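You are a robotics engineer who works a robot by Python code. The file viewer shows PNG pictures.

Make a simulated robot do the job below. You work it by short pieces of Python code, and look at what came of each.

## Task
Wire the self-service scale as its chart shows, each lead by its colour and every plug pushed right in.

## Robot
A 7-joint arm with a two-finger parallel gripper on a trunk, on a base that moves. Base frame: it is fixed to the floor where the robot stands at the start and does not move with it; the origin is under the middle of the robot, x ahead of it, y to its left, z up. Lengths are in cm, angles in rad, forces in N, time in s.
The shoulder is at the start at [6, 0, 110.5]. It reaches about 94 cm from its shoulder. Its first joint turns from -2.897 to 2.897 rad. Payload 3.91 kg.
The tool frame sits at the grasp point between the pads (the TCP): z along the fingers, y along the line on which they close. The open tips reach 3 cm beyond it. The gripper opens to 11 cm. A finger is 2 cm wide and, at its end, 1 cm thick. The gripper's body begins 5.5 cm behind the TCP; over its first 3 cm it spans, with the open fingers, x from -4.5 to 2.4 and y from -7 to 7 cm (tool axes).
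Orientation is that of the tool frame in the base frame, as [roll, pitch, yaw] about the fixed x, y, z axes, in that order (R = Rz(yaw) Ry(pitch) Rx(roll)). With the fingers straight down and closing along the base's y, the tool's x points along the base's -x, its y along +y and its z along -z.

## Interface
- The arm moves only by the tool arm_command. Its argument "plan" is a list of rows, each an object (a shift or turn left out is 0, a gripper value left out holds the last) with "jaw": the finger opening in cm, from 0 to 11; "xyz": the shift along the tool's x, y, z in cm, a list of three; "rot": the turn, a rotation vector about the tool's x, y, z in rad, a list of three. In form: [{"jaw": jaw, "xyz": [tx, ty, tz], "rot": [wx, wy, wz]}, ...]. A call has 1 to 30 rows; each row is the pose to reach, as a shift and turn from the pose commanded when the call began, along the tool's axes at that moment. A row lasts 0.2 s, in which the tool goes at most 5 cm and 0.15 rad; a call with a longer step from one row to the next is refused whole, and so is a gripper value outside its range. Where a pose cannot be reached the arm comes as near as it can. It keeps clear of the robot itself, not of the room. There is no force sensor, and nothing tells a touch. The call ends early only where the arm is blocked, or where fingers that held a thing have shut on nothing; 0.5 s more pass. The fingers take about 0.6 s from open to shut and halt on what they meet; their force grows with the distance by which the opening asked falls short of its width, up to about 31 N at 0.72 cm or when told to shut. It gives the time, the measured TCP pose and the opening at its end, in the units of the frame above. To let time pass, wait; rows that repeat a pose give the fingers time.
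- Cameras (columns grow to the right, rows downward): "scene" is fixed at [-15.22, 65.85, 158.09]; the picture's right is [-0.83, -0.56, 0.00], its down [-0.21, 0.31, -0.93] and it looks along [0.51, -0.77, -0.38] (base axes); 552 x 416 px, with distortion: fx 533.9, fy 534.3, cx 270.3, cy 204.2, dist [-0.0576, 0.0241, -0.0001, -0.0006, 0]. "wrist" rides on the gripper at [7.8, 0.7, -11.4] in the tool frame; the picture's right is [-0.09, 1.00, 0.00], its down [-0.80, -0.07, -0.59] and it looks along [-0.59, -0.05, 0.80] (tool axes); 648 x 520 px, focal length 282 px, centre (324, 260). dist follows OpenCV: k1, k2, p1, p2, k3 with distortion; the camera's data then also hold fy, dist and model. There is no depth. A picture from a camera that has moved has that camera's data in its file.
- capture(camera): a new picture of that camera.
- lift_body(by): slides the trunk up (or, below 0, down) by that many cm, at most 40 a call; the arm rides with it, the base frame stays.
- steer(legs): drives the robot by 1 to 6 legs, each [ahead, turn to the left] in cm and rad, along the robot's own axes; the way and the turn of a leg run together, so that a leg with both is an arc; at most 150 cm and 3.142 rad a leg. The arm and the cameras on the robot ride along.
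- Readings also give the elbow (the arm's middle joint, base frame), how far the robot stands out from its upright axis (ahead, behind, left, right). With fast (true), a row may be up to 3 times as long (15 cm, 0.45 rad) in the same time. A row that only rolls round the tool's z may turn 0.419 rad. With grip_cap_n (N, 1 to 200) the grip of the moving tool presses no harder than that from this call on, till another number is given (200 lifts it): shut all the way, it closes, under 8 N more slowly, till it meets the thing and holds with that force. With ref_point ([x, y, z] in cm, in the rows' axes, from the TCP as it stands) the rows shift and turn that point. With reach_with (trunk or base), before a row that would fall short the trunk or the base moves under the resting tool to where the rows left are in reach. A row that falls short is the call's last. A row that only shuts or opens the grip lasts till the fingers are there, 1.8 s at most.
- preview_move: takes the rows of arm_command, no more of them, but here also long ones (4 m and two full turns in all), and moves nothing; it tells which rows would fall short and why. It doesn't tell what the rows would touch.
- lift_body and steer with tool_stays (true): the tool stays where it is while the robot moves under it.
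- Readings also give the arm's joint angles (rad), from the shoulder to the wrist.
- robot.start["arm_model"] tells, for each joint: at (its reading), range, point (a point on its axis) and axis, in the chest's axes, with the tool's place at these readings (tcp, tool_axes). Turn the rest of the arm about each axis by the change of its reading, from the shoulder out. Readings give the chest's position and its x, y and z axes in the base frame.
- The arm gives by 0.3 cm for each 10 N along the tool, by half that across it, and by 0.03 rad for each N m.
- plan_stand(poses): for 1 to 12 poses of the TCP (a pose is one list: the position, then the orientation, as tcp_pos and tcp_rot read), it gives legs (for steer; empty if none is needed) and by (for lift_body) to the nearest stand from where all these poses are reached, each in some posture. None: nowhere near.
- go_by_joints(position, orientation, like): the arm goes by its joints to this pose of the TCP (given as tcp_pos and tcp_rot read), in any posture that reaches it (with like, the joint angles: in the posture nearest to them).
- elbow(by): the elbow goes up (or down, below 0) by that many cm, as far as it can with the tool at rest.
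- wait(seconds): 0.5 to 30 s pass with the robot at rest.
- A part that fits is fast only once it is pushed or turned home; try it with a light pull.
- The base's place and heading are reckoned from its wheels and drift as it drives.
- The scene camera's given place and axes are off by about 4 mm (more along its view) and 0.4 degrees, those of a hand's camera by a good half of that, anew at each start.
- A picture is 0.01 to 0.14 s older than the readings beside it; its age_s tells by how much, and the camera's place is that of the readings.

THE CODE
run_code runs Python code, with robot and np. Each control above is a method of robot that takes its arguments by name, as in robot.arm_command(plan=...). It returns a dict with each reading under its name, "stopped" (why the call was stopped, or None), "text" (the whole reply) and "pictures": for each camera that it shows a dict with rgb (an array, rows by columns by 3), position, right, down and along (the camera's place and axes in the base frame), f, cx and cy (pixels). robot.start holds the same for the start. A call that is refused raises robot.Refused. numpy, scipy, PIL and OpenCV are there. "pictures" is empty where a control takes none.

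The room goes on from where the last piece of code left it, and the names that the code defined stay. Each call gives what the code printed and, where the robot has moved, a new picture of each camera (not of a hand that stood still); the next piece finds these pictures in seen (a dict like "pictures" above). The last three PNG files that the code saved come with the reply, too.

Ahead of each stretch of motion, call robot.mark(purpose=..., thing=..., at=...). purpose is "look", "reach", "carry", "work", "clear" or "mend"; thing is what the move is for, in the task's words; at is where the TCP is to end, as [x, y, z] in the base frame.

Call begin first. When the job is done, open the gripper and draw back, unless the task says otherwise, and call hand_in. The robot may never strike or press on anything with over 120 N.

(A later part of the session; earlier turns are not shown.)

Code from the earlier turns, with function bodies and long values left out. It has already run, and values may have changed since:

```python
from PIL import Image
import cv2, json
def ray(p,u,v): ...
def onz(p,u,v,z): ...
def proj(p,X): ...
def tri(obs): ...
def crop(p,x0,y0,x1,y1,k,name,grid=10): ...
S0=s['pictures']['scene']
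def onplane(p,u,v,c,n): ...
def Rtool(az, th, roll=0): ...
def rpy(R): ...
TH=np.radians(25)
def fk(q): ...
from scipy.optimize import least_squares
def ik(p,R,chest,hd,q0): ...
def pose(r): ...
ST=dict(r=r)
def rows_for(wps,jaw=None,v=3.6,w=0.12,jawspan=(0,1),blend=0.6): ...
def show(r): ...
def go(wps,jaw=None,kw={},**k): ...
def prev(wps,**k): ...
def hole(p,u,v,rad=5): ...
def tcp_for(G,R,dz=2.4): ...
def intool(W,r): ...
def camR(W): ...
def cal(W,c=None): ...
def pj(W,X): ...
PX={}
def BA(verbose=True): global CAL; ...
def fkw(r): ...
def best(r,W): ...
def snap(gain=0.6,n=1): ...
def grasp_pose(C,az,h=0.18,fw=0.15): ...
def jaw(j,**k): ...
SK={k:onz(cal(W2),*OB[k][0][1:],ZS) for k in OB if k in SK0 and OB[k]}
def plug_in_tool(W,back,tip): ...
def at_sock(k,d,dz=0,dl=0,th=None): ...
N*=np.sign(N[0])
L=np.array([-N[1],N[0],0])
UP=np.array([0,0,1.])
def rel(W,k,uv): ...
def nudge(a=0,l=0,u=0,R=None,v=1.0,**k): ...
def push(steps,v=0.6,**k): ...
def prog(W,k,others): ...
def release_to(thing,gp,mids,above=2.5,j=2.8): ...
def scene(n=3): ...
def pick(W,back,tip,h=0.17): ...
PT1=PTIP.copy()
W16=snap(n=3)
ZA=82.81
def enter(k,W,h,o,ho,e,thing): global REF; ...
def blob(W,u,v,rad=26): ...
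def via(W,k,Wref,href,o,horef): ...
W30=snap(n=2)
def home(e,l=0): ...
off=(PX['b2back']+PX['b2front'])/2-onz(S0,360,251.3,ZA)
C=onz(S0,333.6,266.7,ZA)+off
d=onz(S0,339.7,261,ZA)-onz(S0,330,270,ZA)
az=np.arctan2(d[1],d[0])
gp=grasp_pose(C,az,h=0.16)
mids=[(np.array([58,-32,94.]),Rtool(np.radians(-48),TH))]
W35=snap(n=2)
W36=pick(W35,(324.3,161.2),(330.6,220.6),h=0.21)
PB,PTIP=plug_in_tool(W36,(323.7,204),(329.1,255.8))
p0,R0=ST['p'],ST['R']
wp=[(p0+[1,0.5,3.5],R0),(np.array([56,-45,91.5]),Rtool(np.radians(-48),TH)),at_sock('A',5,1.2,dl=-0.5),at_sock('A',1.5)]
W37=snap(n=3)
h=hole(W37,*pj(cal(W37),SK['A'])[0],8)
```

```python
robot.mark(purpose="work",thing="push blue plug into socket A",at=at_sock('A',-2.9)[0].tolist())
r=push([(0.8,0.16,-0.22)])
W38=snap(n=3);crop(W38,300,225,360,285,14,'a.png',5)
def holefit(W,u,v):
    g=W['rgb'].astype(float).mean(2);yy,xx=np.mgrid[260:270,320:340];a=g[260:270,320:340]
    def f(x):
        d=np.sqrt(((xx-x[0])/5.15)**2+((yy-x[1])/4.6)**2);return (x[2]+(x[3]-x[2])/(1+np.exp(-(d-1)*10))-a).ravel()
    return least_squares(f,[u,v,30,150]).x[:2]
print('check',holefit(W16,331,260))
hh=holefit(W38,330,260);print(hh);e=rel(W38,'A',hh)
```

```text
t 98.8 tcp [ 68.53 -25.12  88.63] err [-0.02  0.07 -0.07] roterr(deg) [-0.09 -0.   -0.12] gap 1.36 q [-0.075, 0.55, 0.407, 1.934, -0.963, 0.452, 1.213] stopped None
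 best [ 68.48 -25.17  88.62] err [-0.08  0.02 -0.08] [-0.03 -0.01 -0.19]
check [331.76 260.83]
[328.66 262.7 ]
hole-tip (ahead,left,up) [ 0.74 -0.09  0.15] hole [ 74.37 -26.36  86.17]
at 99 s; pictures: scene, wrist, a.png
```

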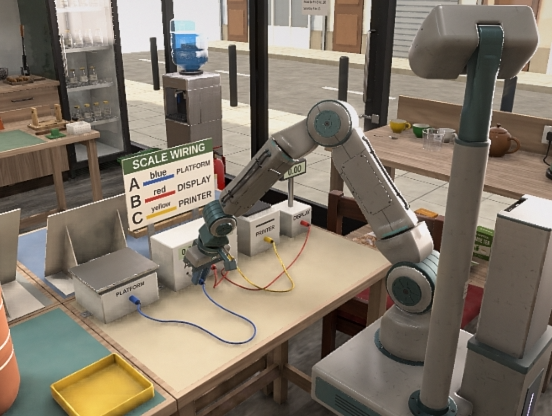

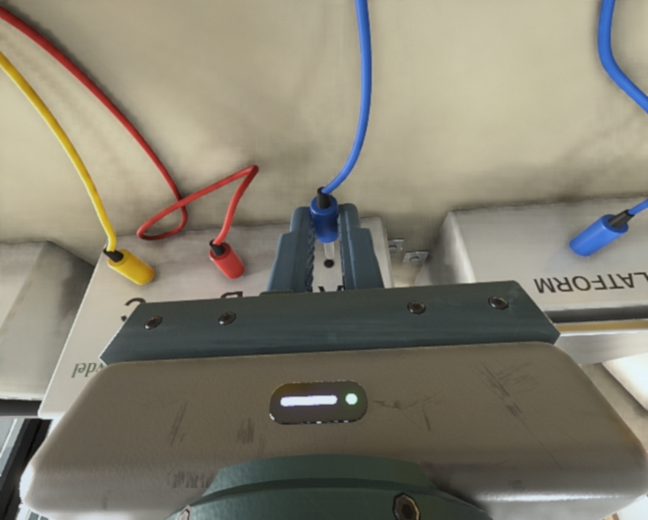

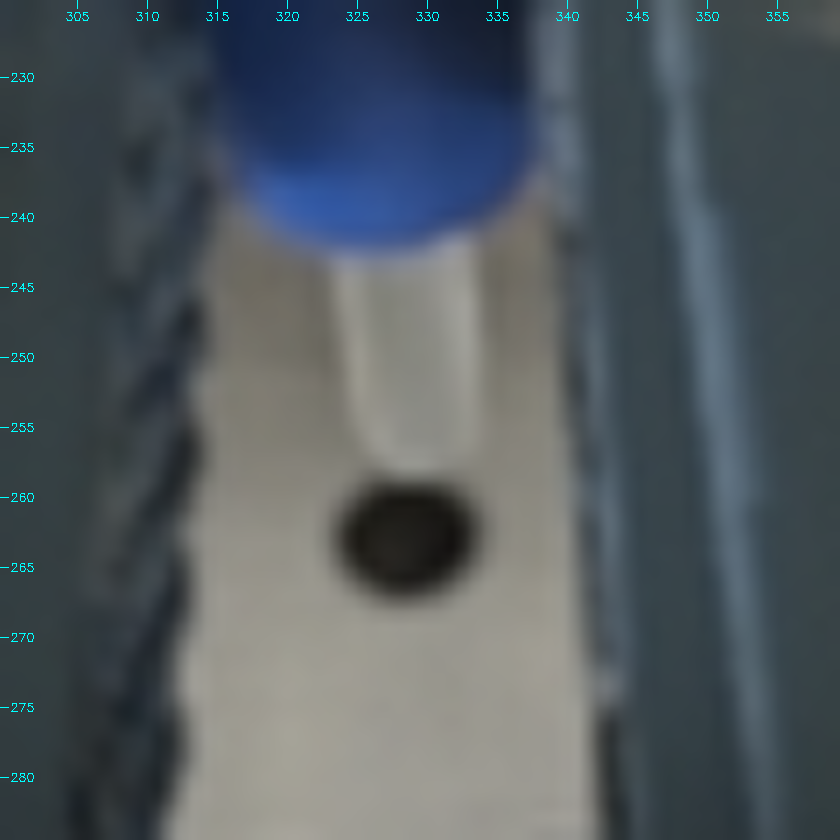

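```python
r=push([(0.38,-0.06,0.12),(1.54,-0.06,0.12)],v=0.55)
W39=snap(n=3);crop(W39,290,180,370,280,10,'a.png',5)
prog(W39,'A',[])
```

```text
t 99.9 tcp [ 69.8  -25.53  88.79] err [-0.21 -0.03  0.02] roterr(deg) [-0.11  0.07 -0.2 ] gap 1.36 q [-0.061, 0.574, 0.421, 1.883, -0.939, 0.476, 1.169] stopped None
 best [ 69.86 -25.56  88.83] err [-0.16 -0.06  0.06] [-0.08 -0.02 -0.2 ]
by pose hole-tip [-0.69  0.03 -0.04]
at 100 s; pictures: scene, wrist, a.png
```

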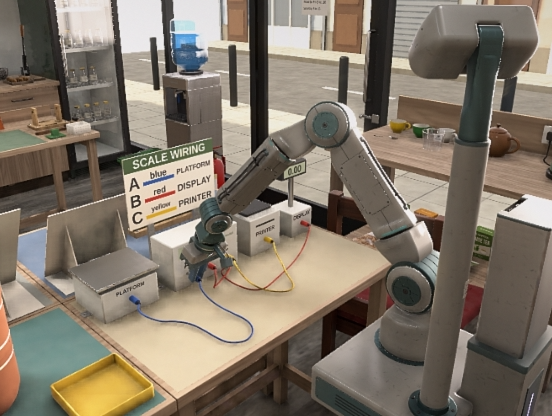

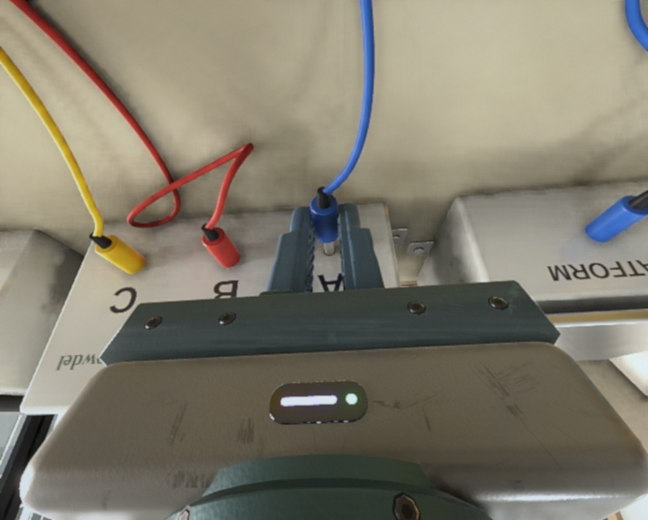

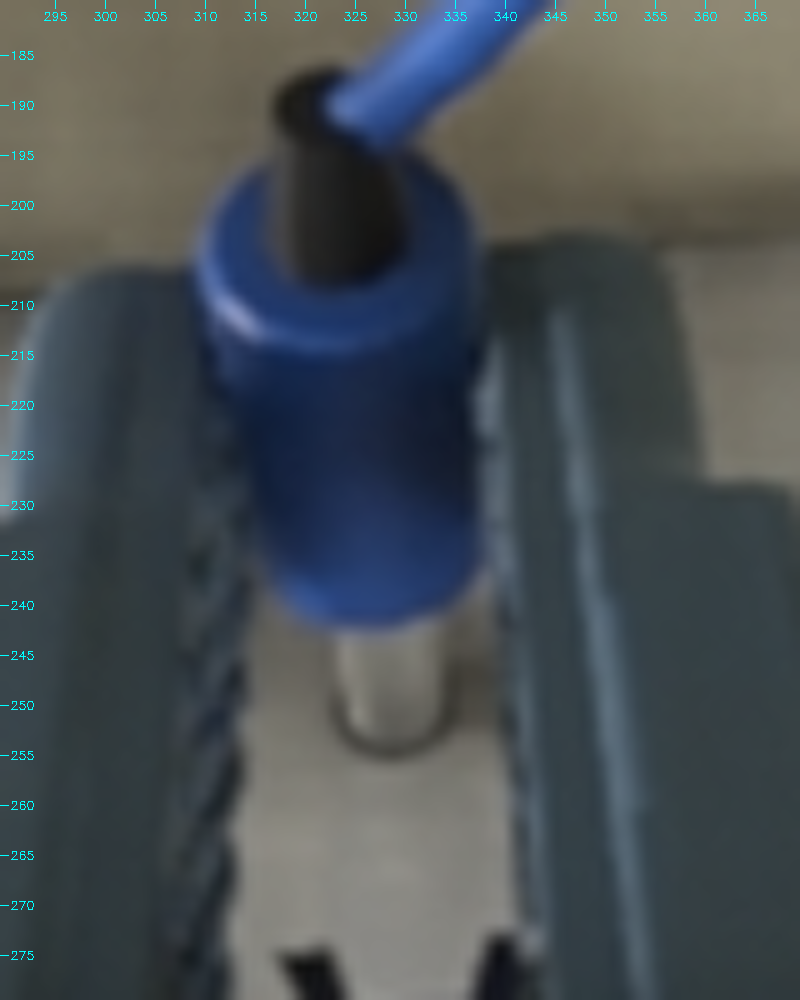

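```python
ho=blob(W39,124,298);print(ho)
REF=('A',W39,(328.6,250.3),'letter C',ho)
W40=home(-0.75*N)
crop(W40,30,150,270,320,5,'b.png',0)
```

```text
(np.float64(125.19584173579067), np.float64(299.61084227702247))
t 101.6 tcp [ 72.05 -25.94  88.78] err [-0.56  0.07 -0.02] roterr(deg) [-0.15  0.5  -0.09] gap 1.36 q [-0.042, 0.627, 0.44, 1.794, -0.901, 0.524, 1.096] stopped None
 best [ 72.1  -25.88  88.86] err [-0.51  0.13  0.06] [-0.17  0.5  -0.15]
via letter C [ 99.1 285.9] [ 98.06 285.25] [-2.93  0.04  0.01] [[326.5  232.18]]
lag 0.5200126677030125
t 102.7 tcp [ 72.03 -25.94  88.75] err [ 0.02 -0.04 -0.05] roterr(deg) [-0.16  0.15 -0.13] gap 1.36 q [-0.049, 0.618, 0.431, 1.808, -0.913, 0.508, 1.112] stopped None
 best [ 72.04 -25.88  88.77] err [ 0.03  0.03 -0.03] [-0.15  0.06 -0.13]
via letter C [ 99.02 286.46] [ 98.27 287.16] [-2.89 -0.01 -0.03] [[325.68 232.42]]
lag -0.02909860394990538
at 103 s; pictures: scene, wrist, a.png, b.png
```

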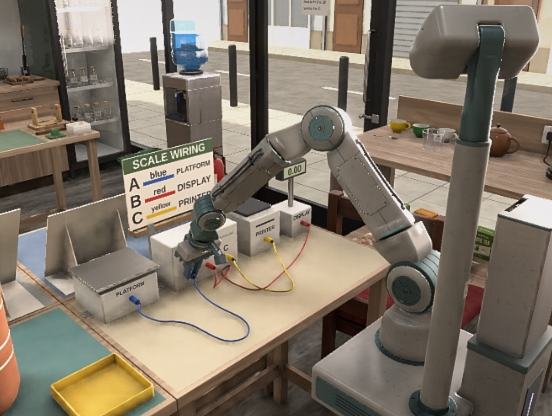

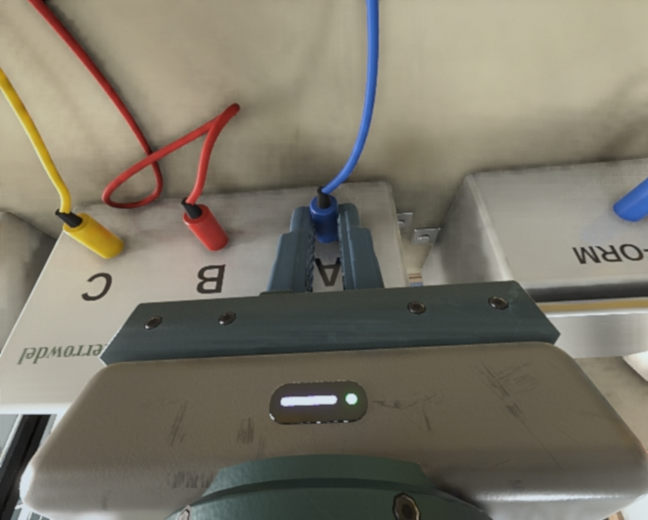

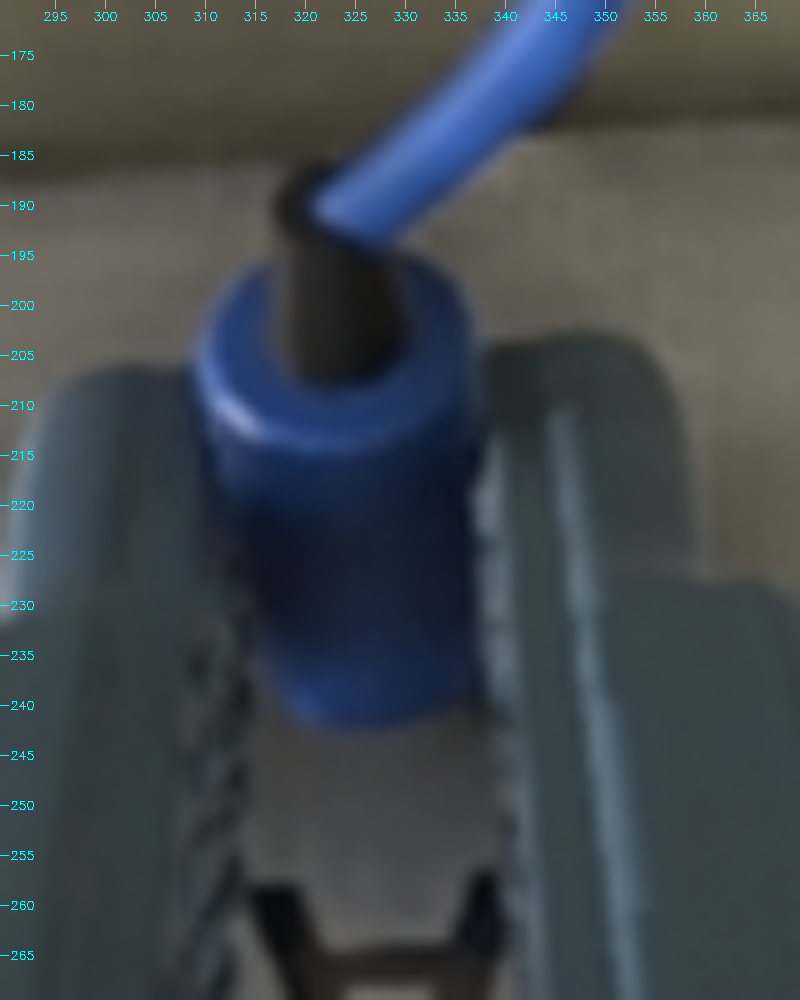

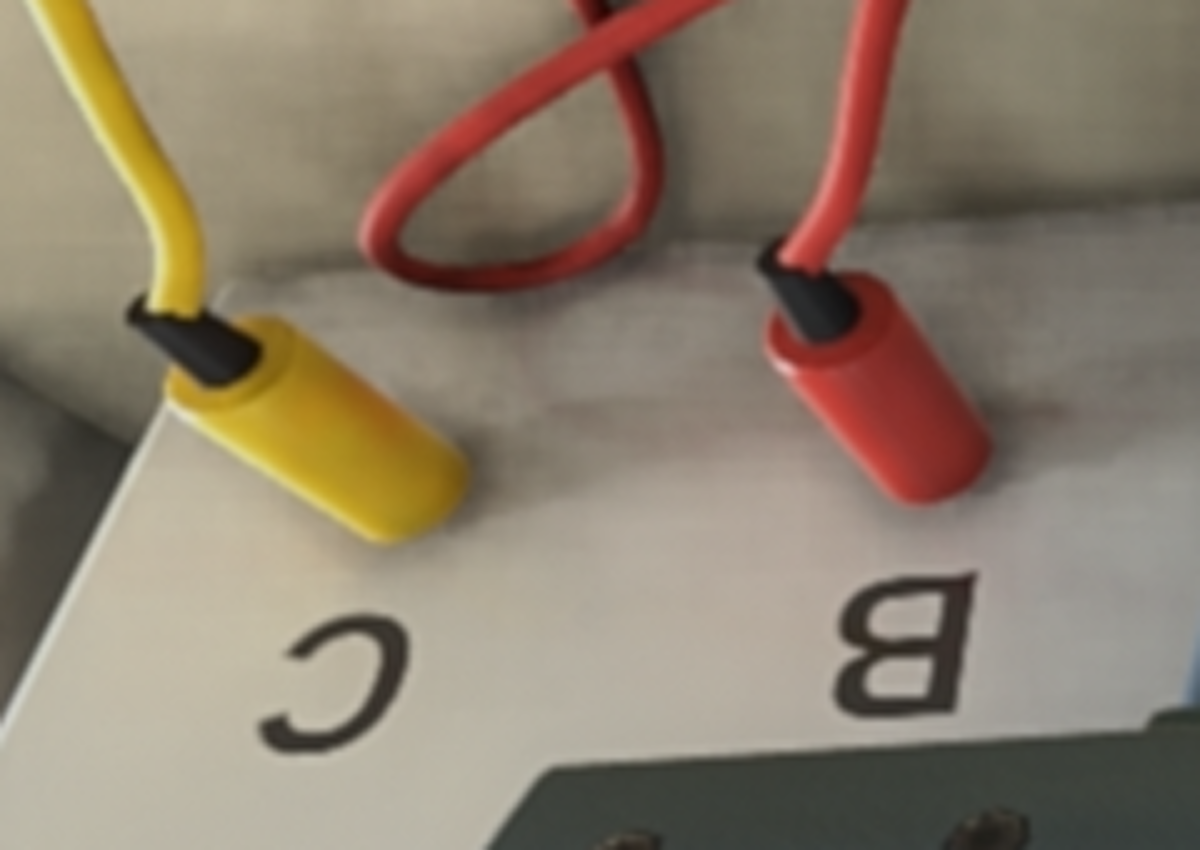

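```python
r=push([(-0.1,0,0)])
W41=snap(gain=0,n=3);e=via(W41,*REF);print('lag',(ST['p']-W41['tp'])@N)
sh=np.array(blob(W41,99,286))-np.array(blob(W40,99,286));print('shift',sh)
if np.linalg.norm(sh)<0.6:
    p0,R0=ST['p'],ST['R'];end=np.array([52,-32,102.])
    robot.mark(purpose="clear",thing="blue plug in socket A",at=end.tolist())
    jaw(2.8)
    r=go([(p0-5*R0[:,2],R0),(end,R0)],jaw=11,jawspan=(0.2,0.9))
    W42=snap(n=3);crop(W42,0,150,648,300,2,'a.png',0)
    crop(scene(),60,130,340,360,5,'b.png',0)
```

```text
t 103.0 tcp [ 72.02 -25.95  88.74] err [ 0.11 -0.06 -0.06] roterr(deg) [-0.09 -0.03 -0.14] gap 1.36 q [-0.049, 0.618, 0.429, 1.81, -0.915, 0.504, 1.115] stopped None
 best [ 72.03 -25.89  88.75] err [ 0.12 -0.01 -0.06] [-0.1  -0.05 -0.14]
via letter C [ 99.1  286.64] [ 98.46 287.79] [-2.89 -0.01 -0.04] [[325.63 232.31]]
lag -0.12235561084690466
shift [0.09 0.18]
t 104.4 tcp [ 71.95 -25.76  88.69] err [ 0.04  0.13 -0.11] roterr(deg) [0.3  0.3  0.36] gap 2.77 q [-0.037, 0.621, 0.44, 1.81, -0.906, 0.499, 1.096] stopped None
t 106.6 tcp [ 52.13 -32.29 101.98] err [ 0.13 -0.29 -0.02] roterr(deg) [ 0.28 -0.1   0.73] gap 10.95 q [0.365, -0.131, 0.597, 2.325, -0.047, 0.497, 0.269] stopped None
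 best [ 52.18 -32.27 101.99] err [ 0.18 -0.27 -0.01] [ 0.28 -0.15  0.61]
at 107 s; pictures: scene, wrist, a.png, b.png
```

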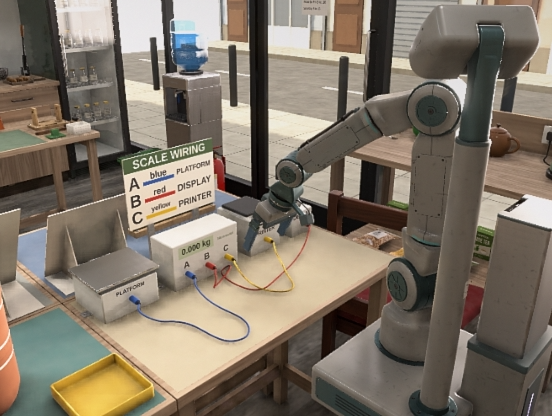

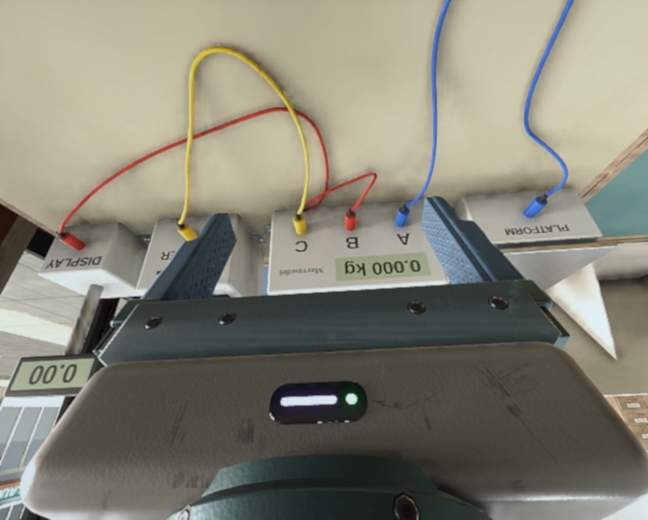

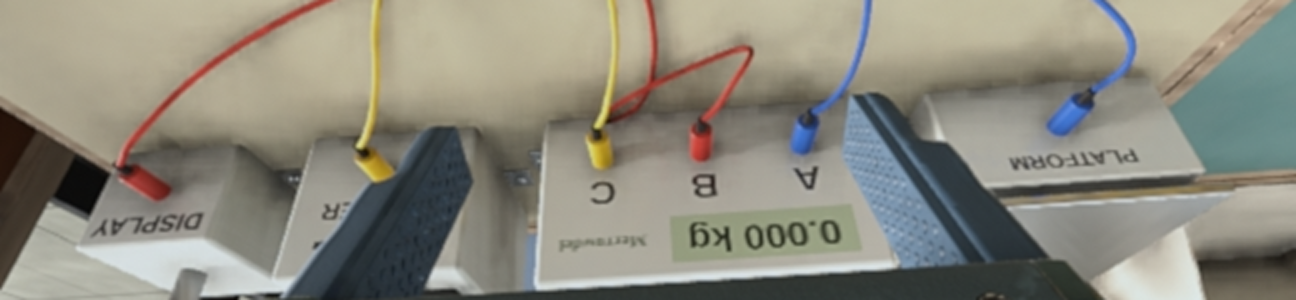

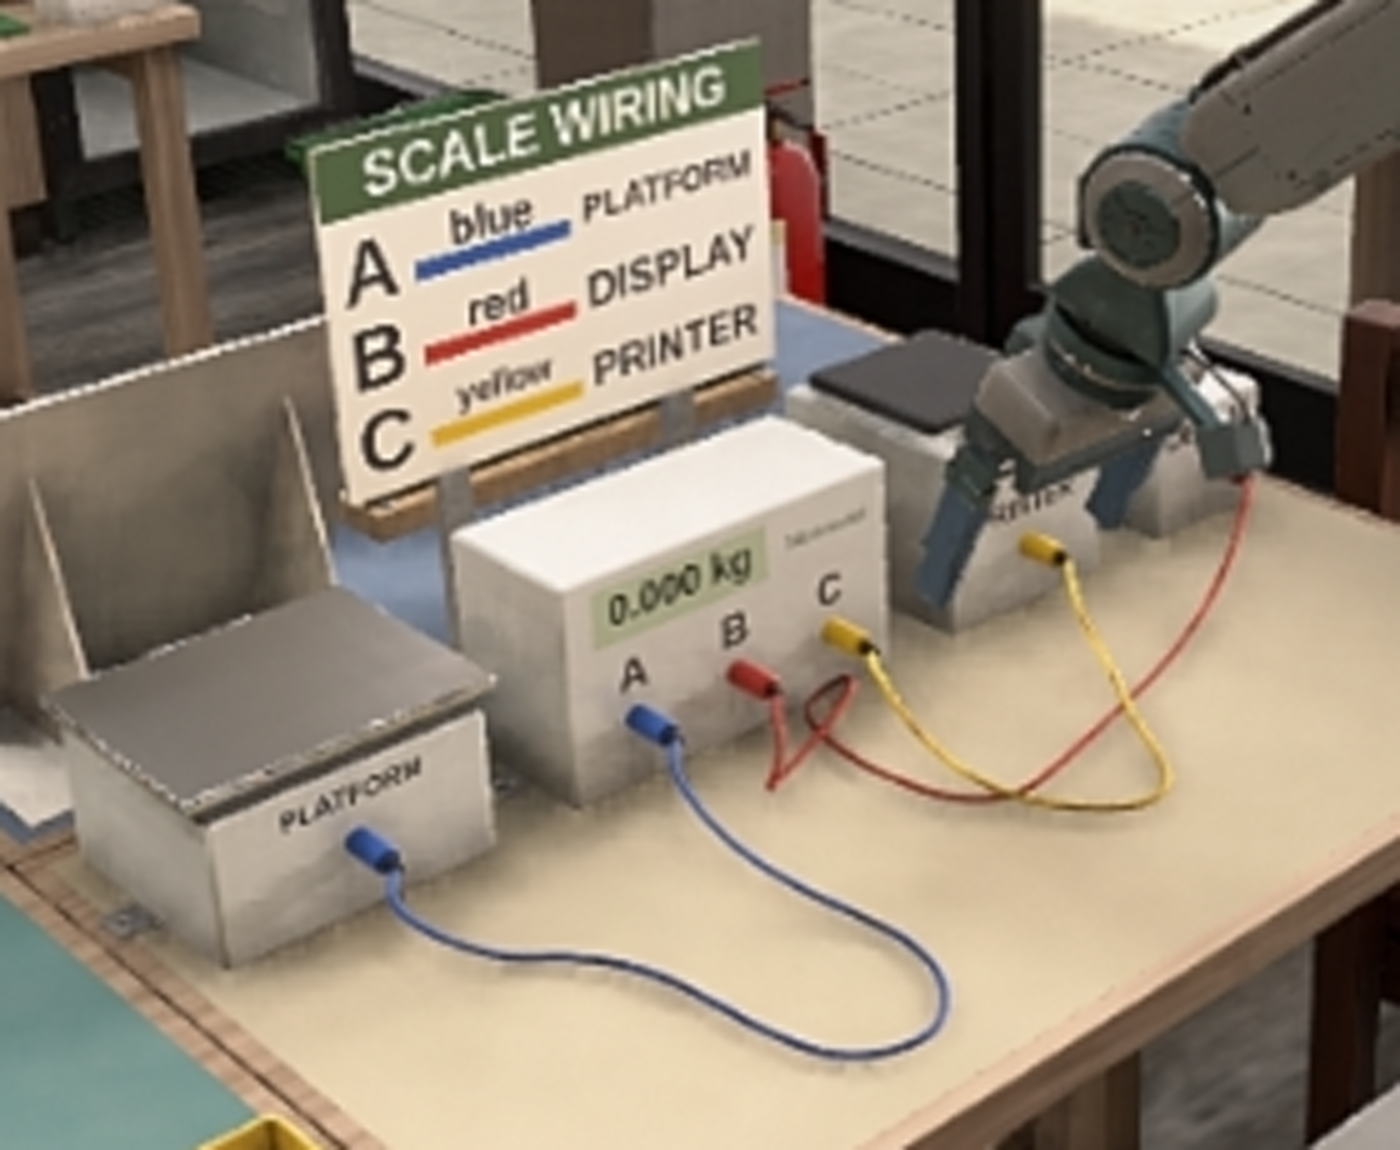

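```python
def ov(W,k,half=24,z=9):
    w=cal(W);c=pj(w,SK[k]-1.8*N)[0];x0,y0=int(c[0])-half,int(c[1])-half
    im=cv2.resize(np.ascontiguousarray(W['rgb'][y0:y0+2*half,x0:x0+2*half]),None,fx=z,fy=z,interpolation=cv2.INTER_CUBIC)
    a=np.linspace(0,2*np.pi,40)
    for d in (0,3.0):
        P=SK[k]-d*N+0.7*(np.outer(np.cos(a),L)+np.outer(np.sin(a),UP))
        for q in (pj(w,P)-[x0,y0]+.5)*z: cv2.circle(im,(int(q[0]),int(q[1])),1,(0,255,0),-1)
    cv2.putText(im,k,(5,20),0,0.6,(255,255,255),2);return cv2.resize(im,(432,432))
ims=[ov(W42,k) for k in('DISPLAY','PRINTER','C','B','A','PLATFORM')]
Image.fromarray(np.vstack([np.hstack(ims[:3]),np.hstack(ims[3:])])).save('a.png')
Image.fromarray(np.hstack([ov(W37,'C',40,6),ov(W37,'PLATFORM',40,6),ov(W30,'DISPLAY',38,6)])).save('b.png')
```

```text
at 107 s; pictures: a.png, b.png
```

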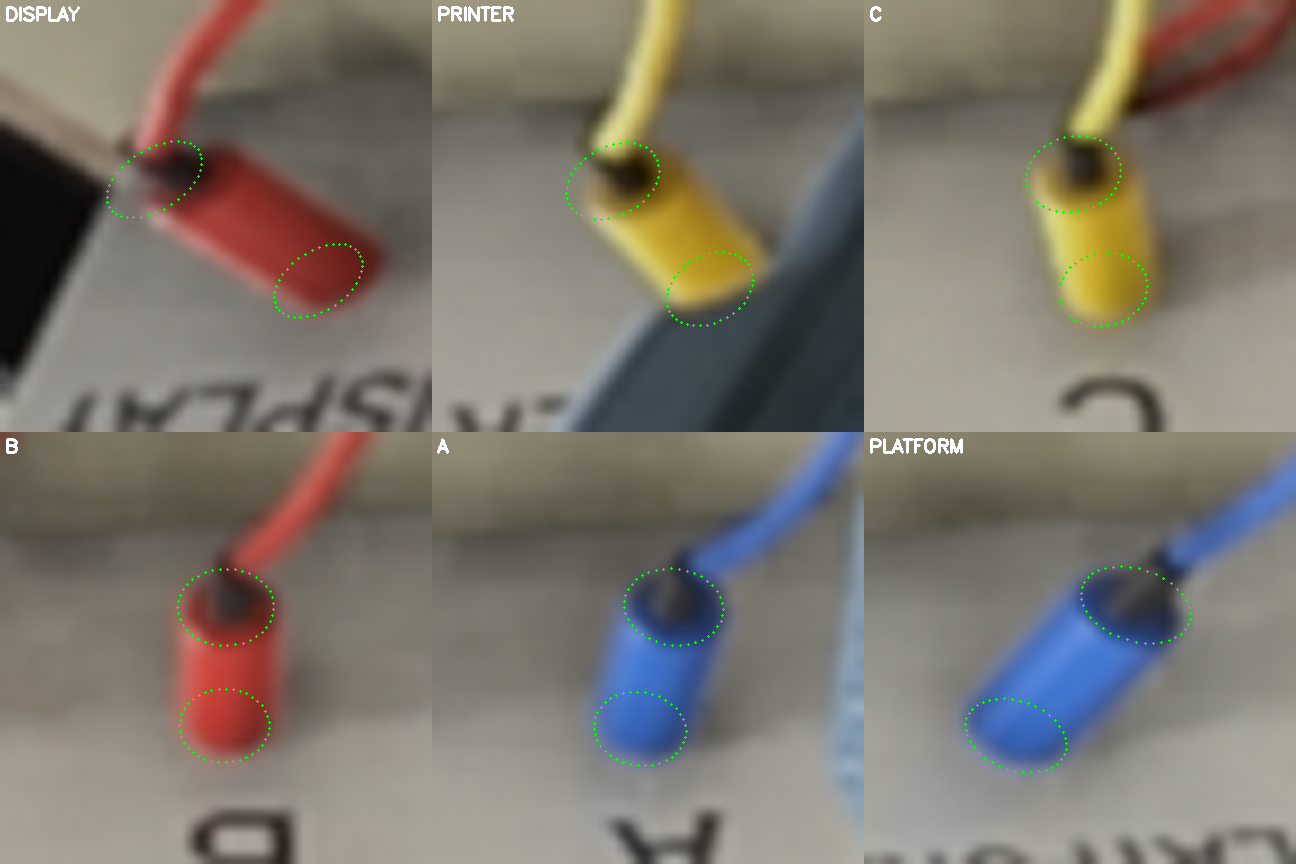

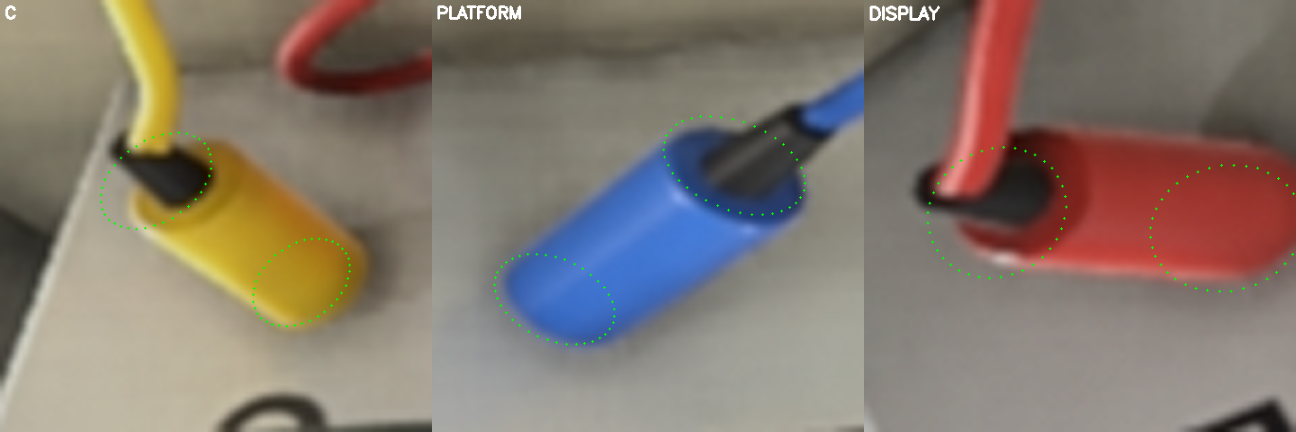

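Request:
hand_in()

```text
Handed in.
```

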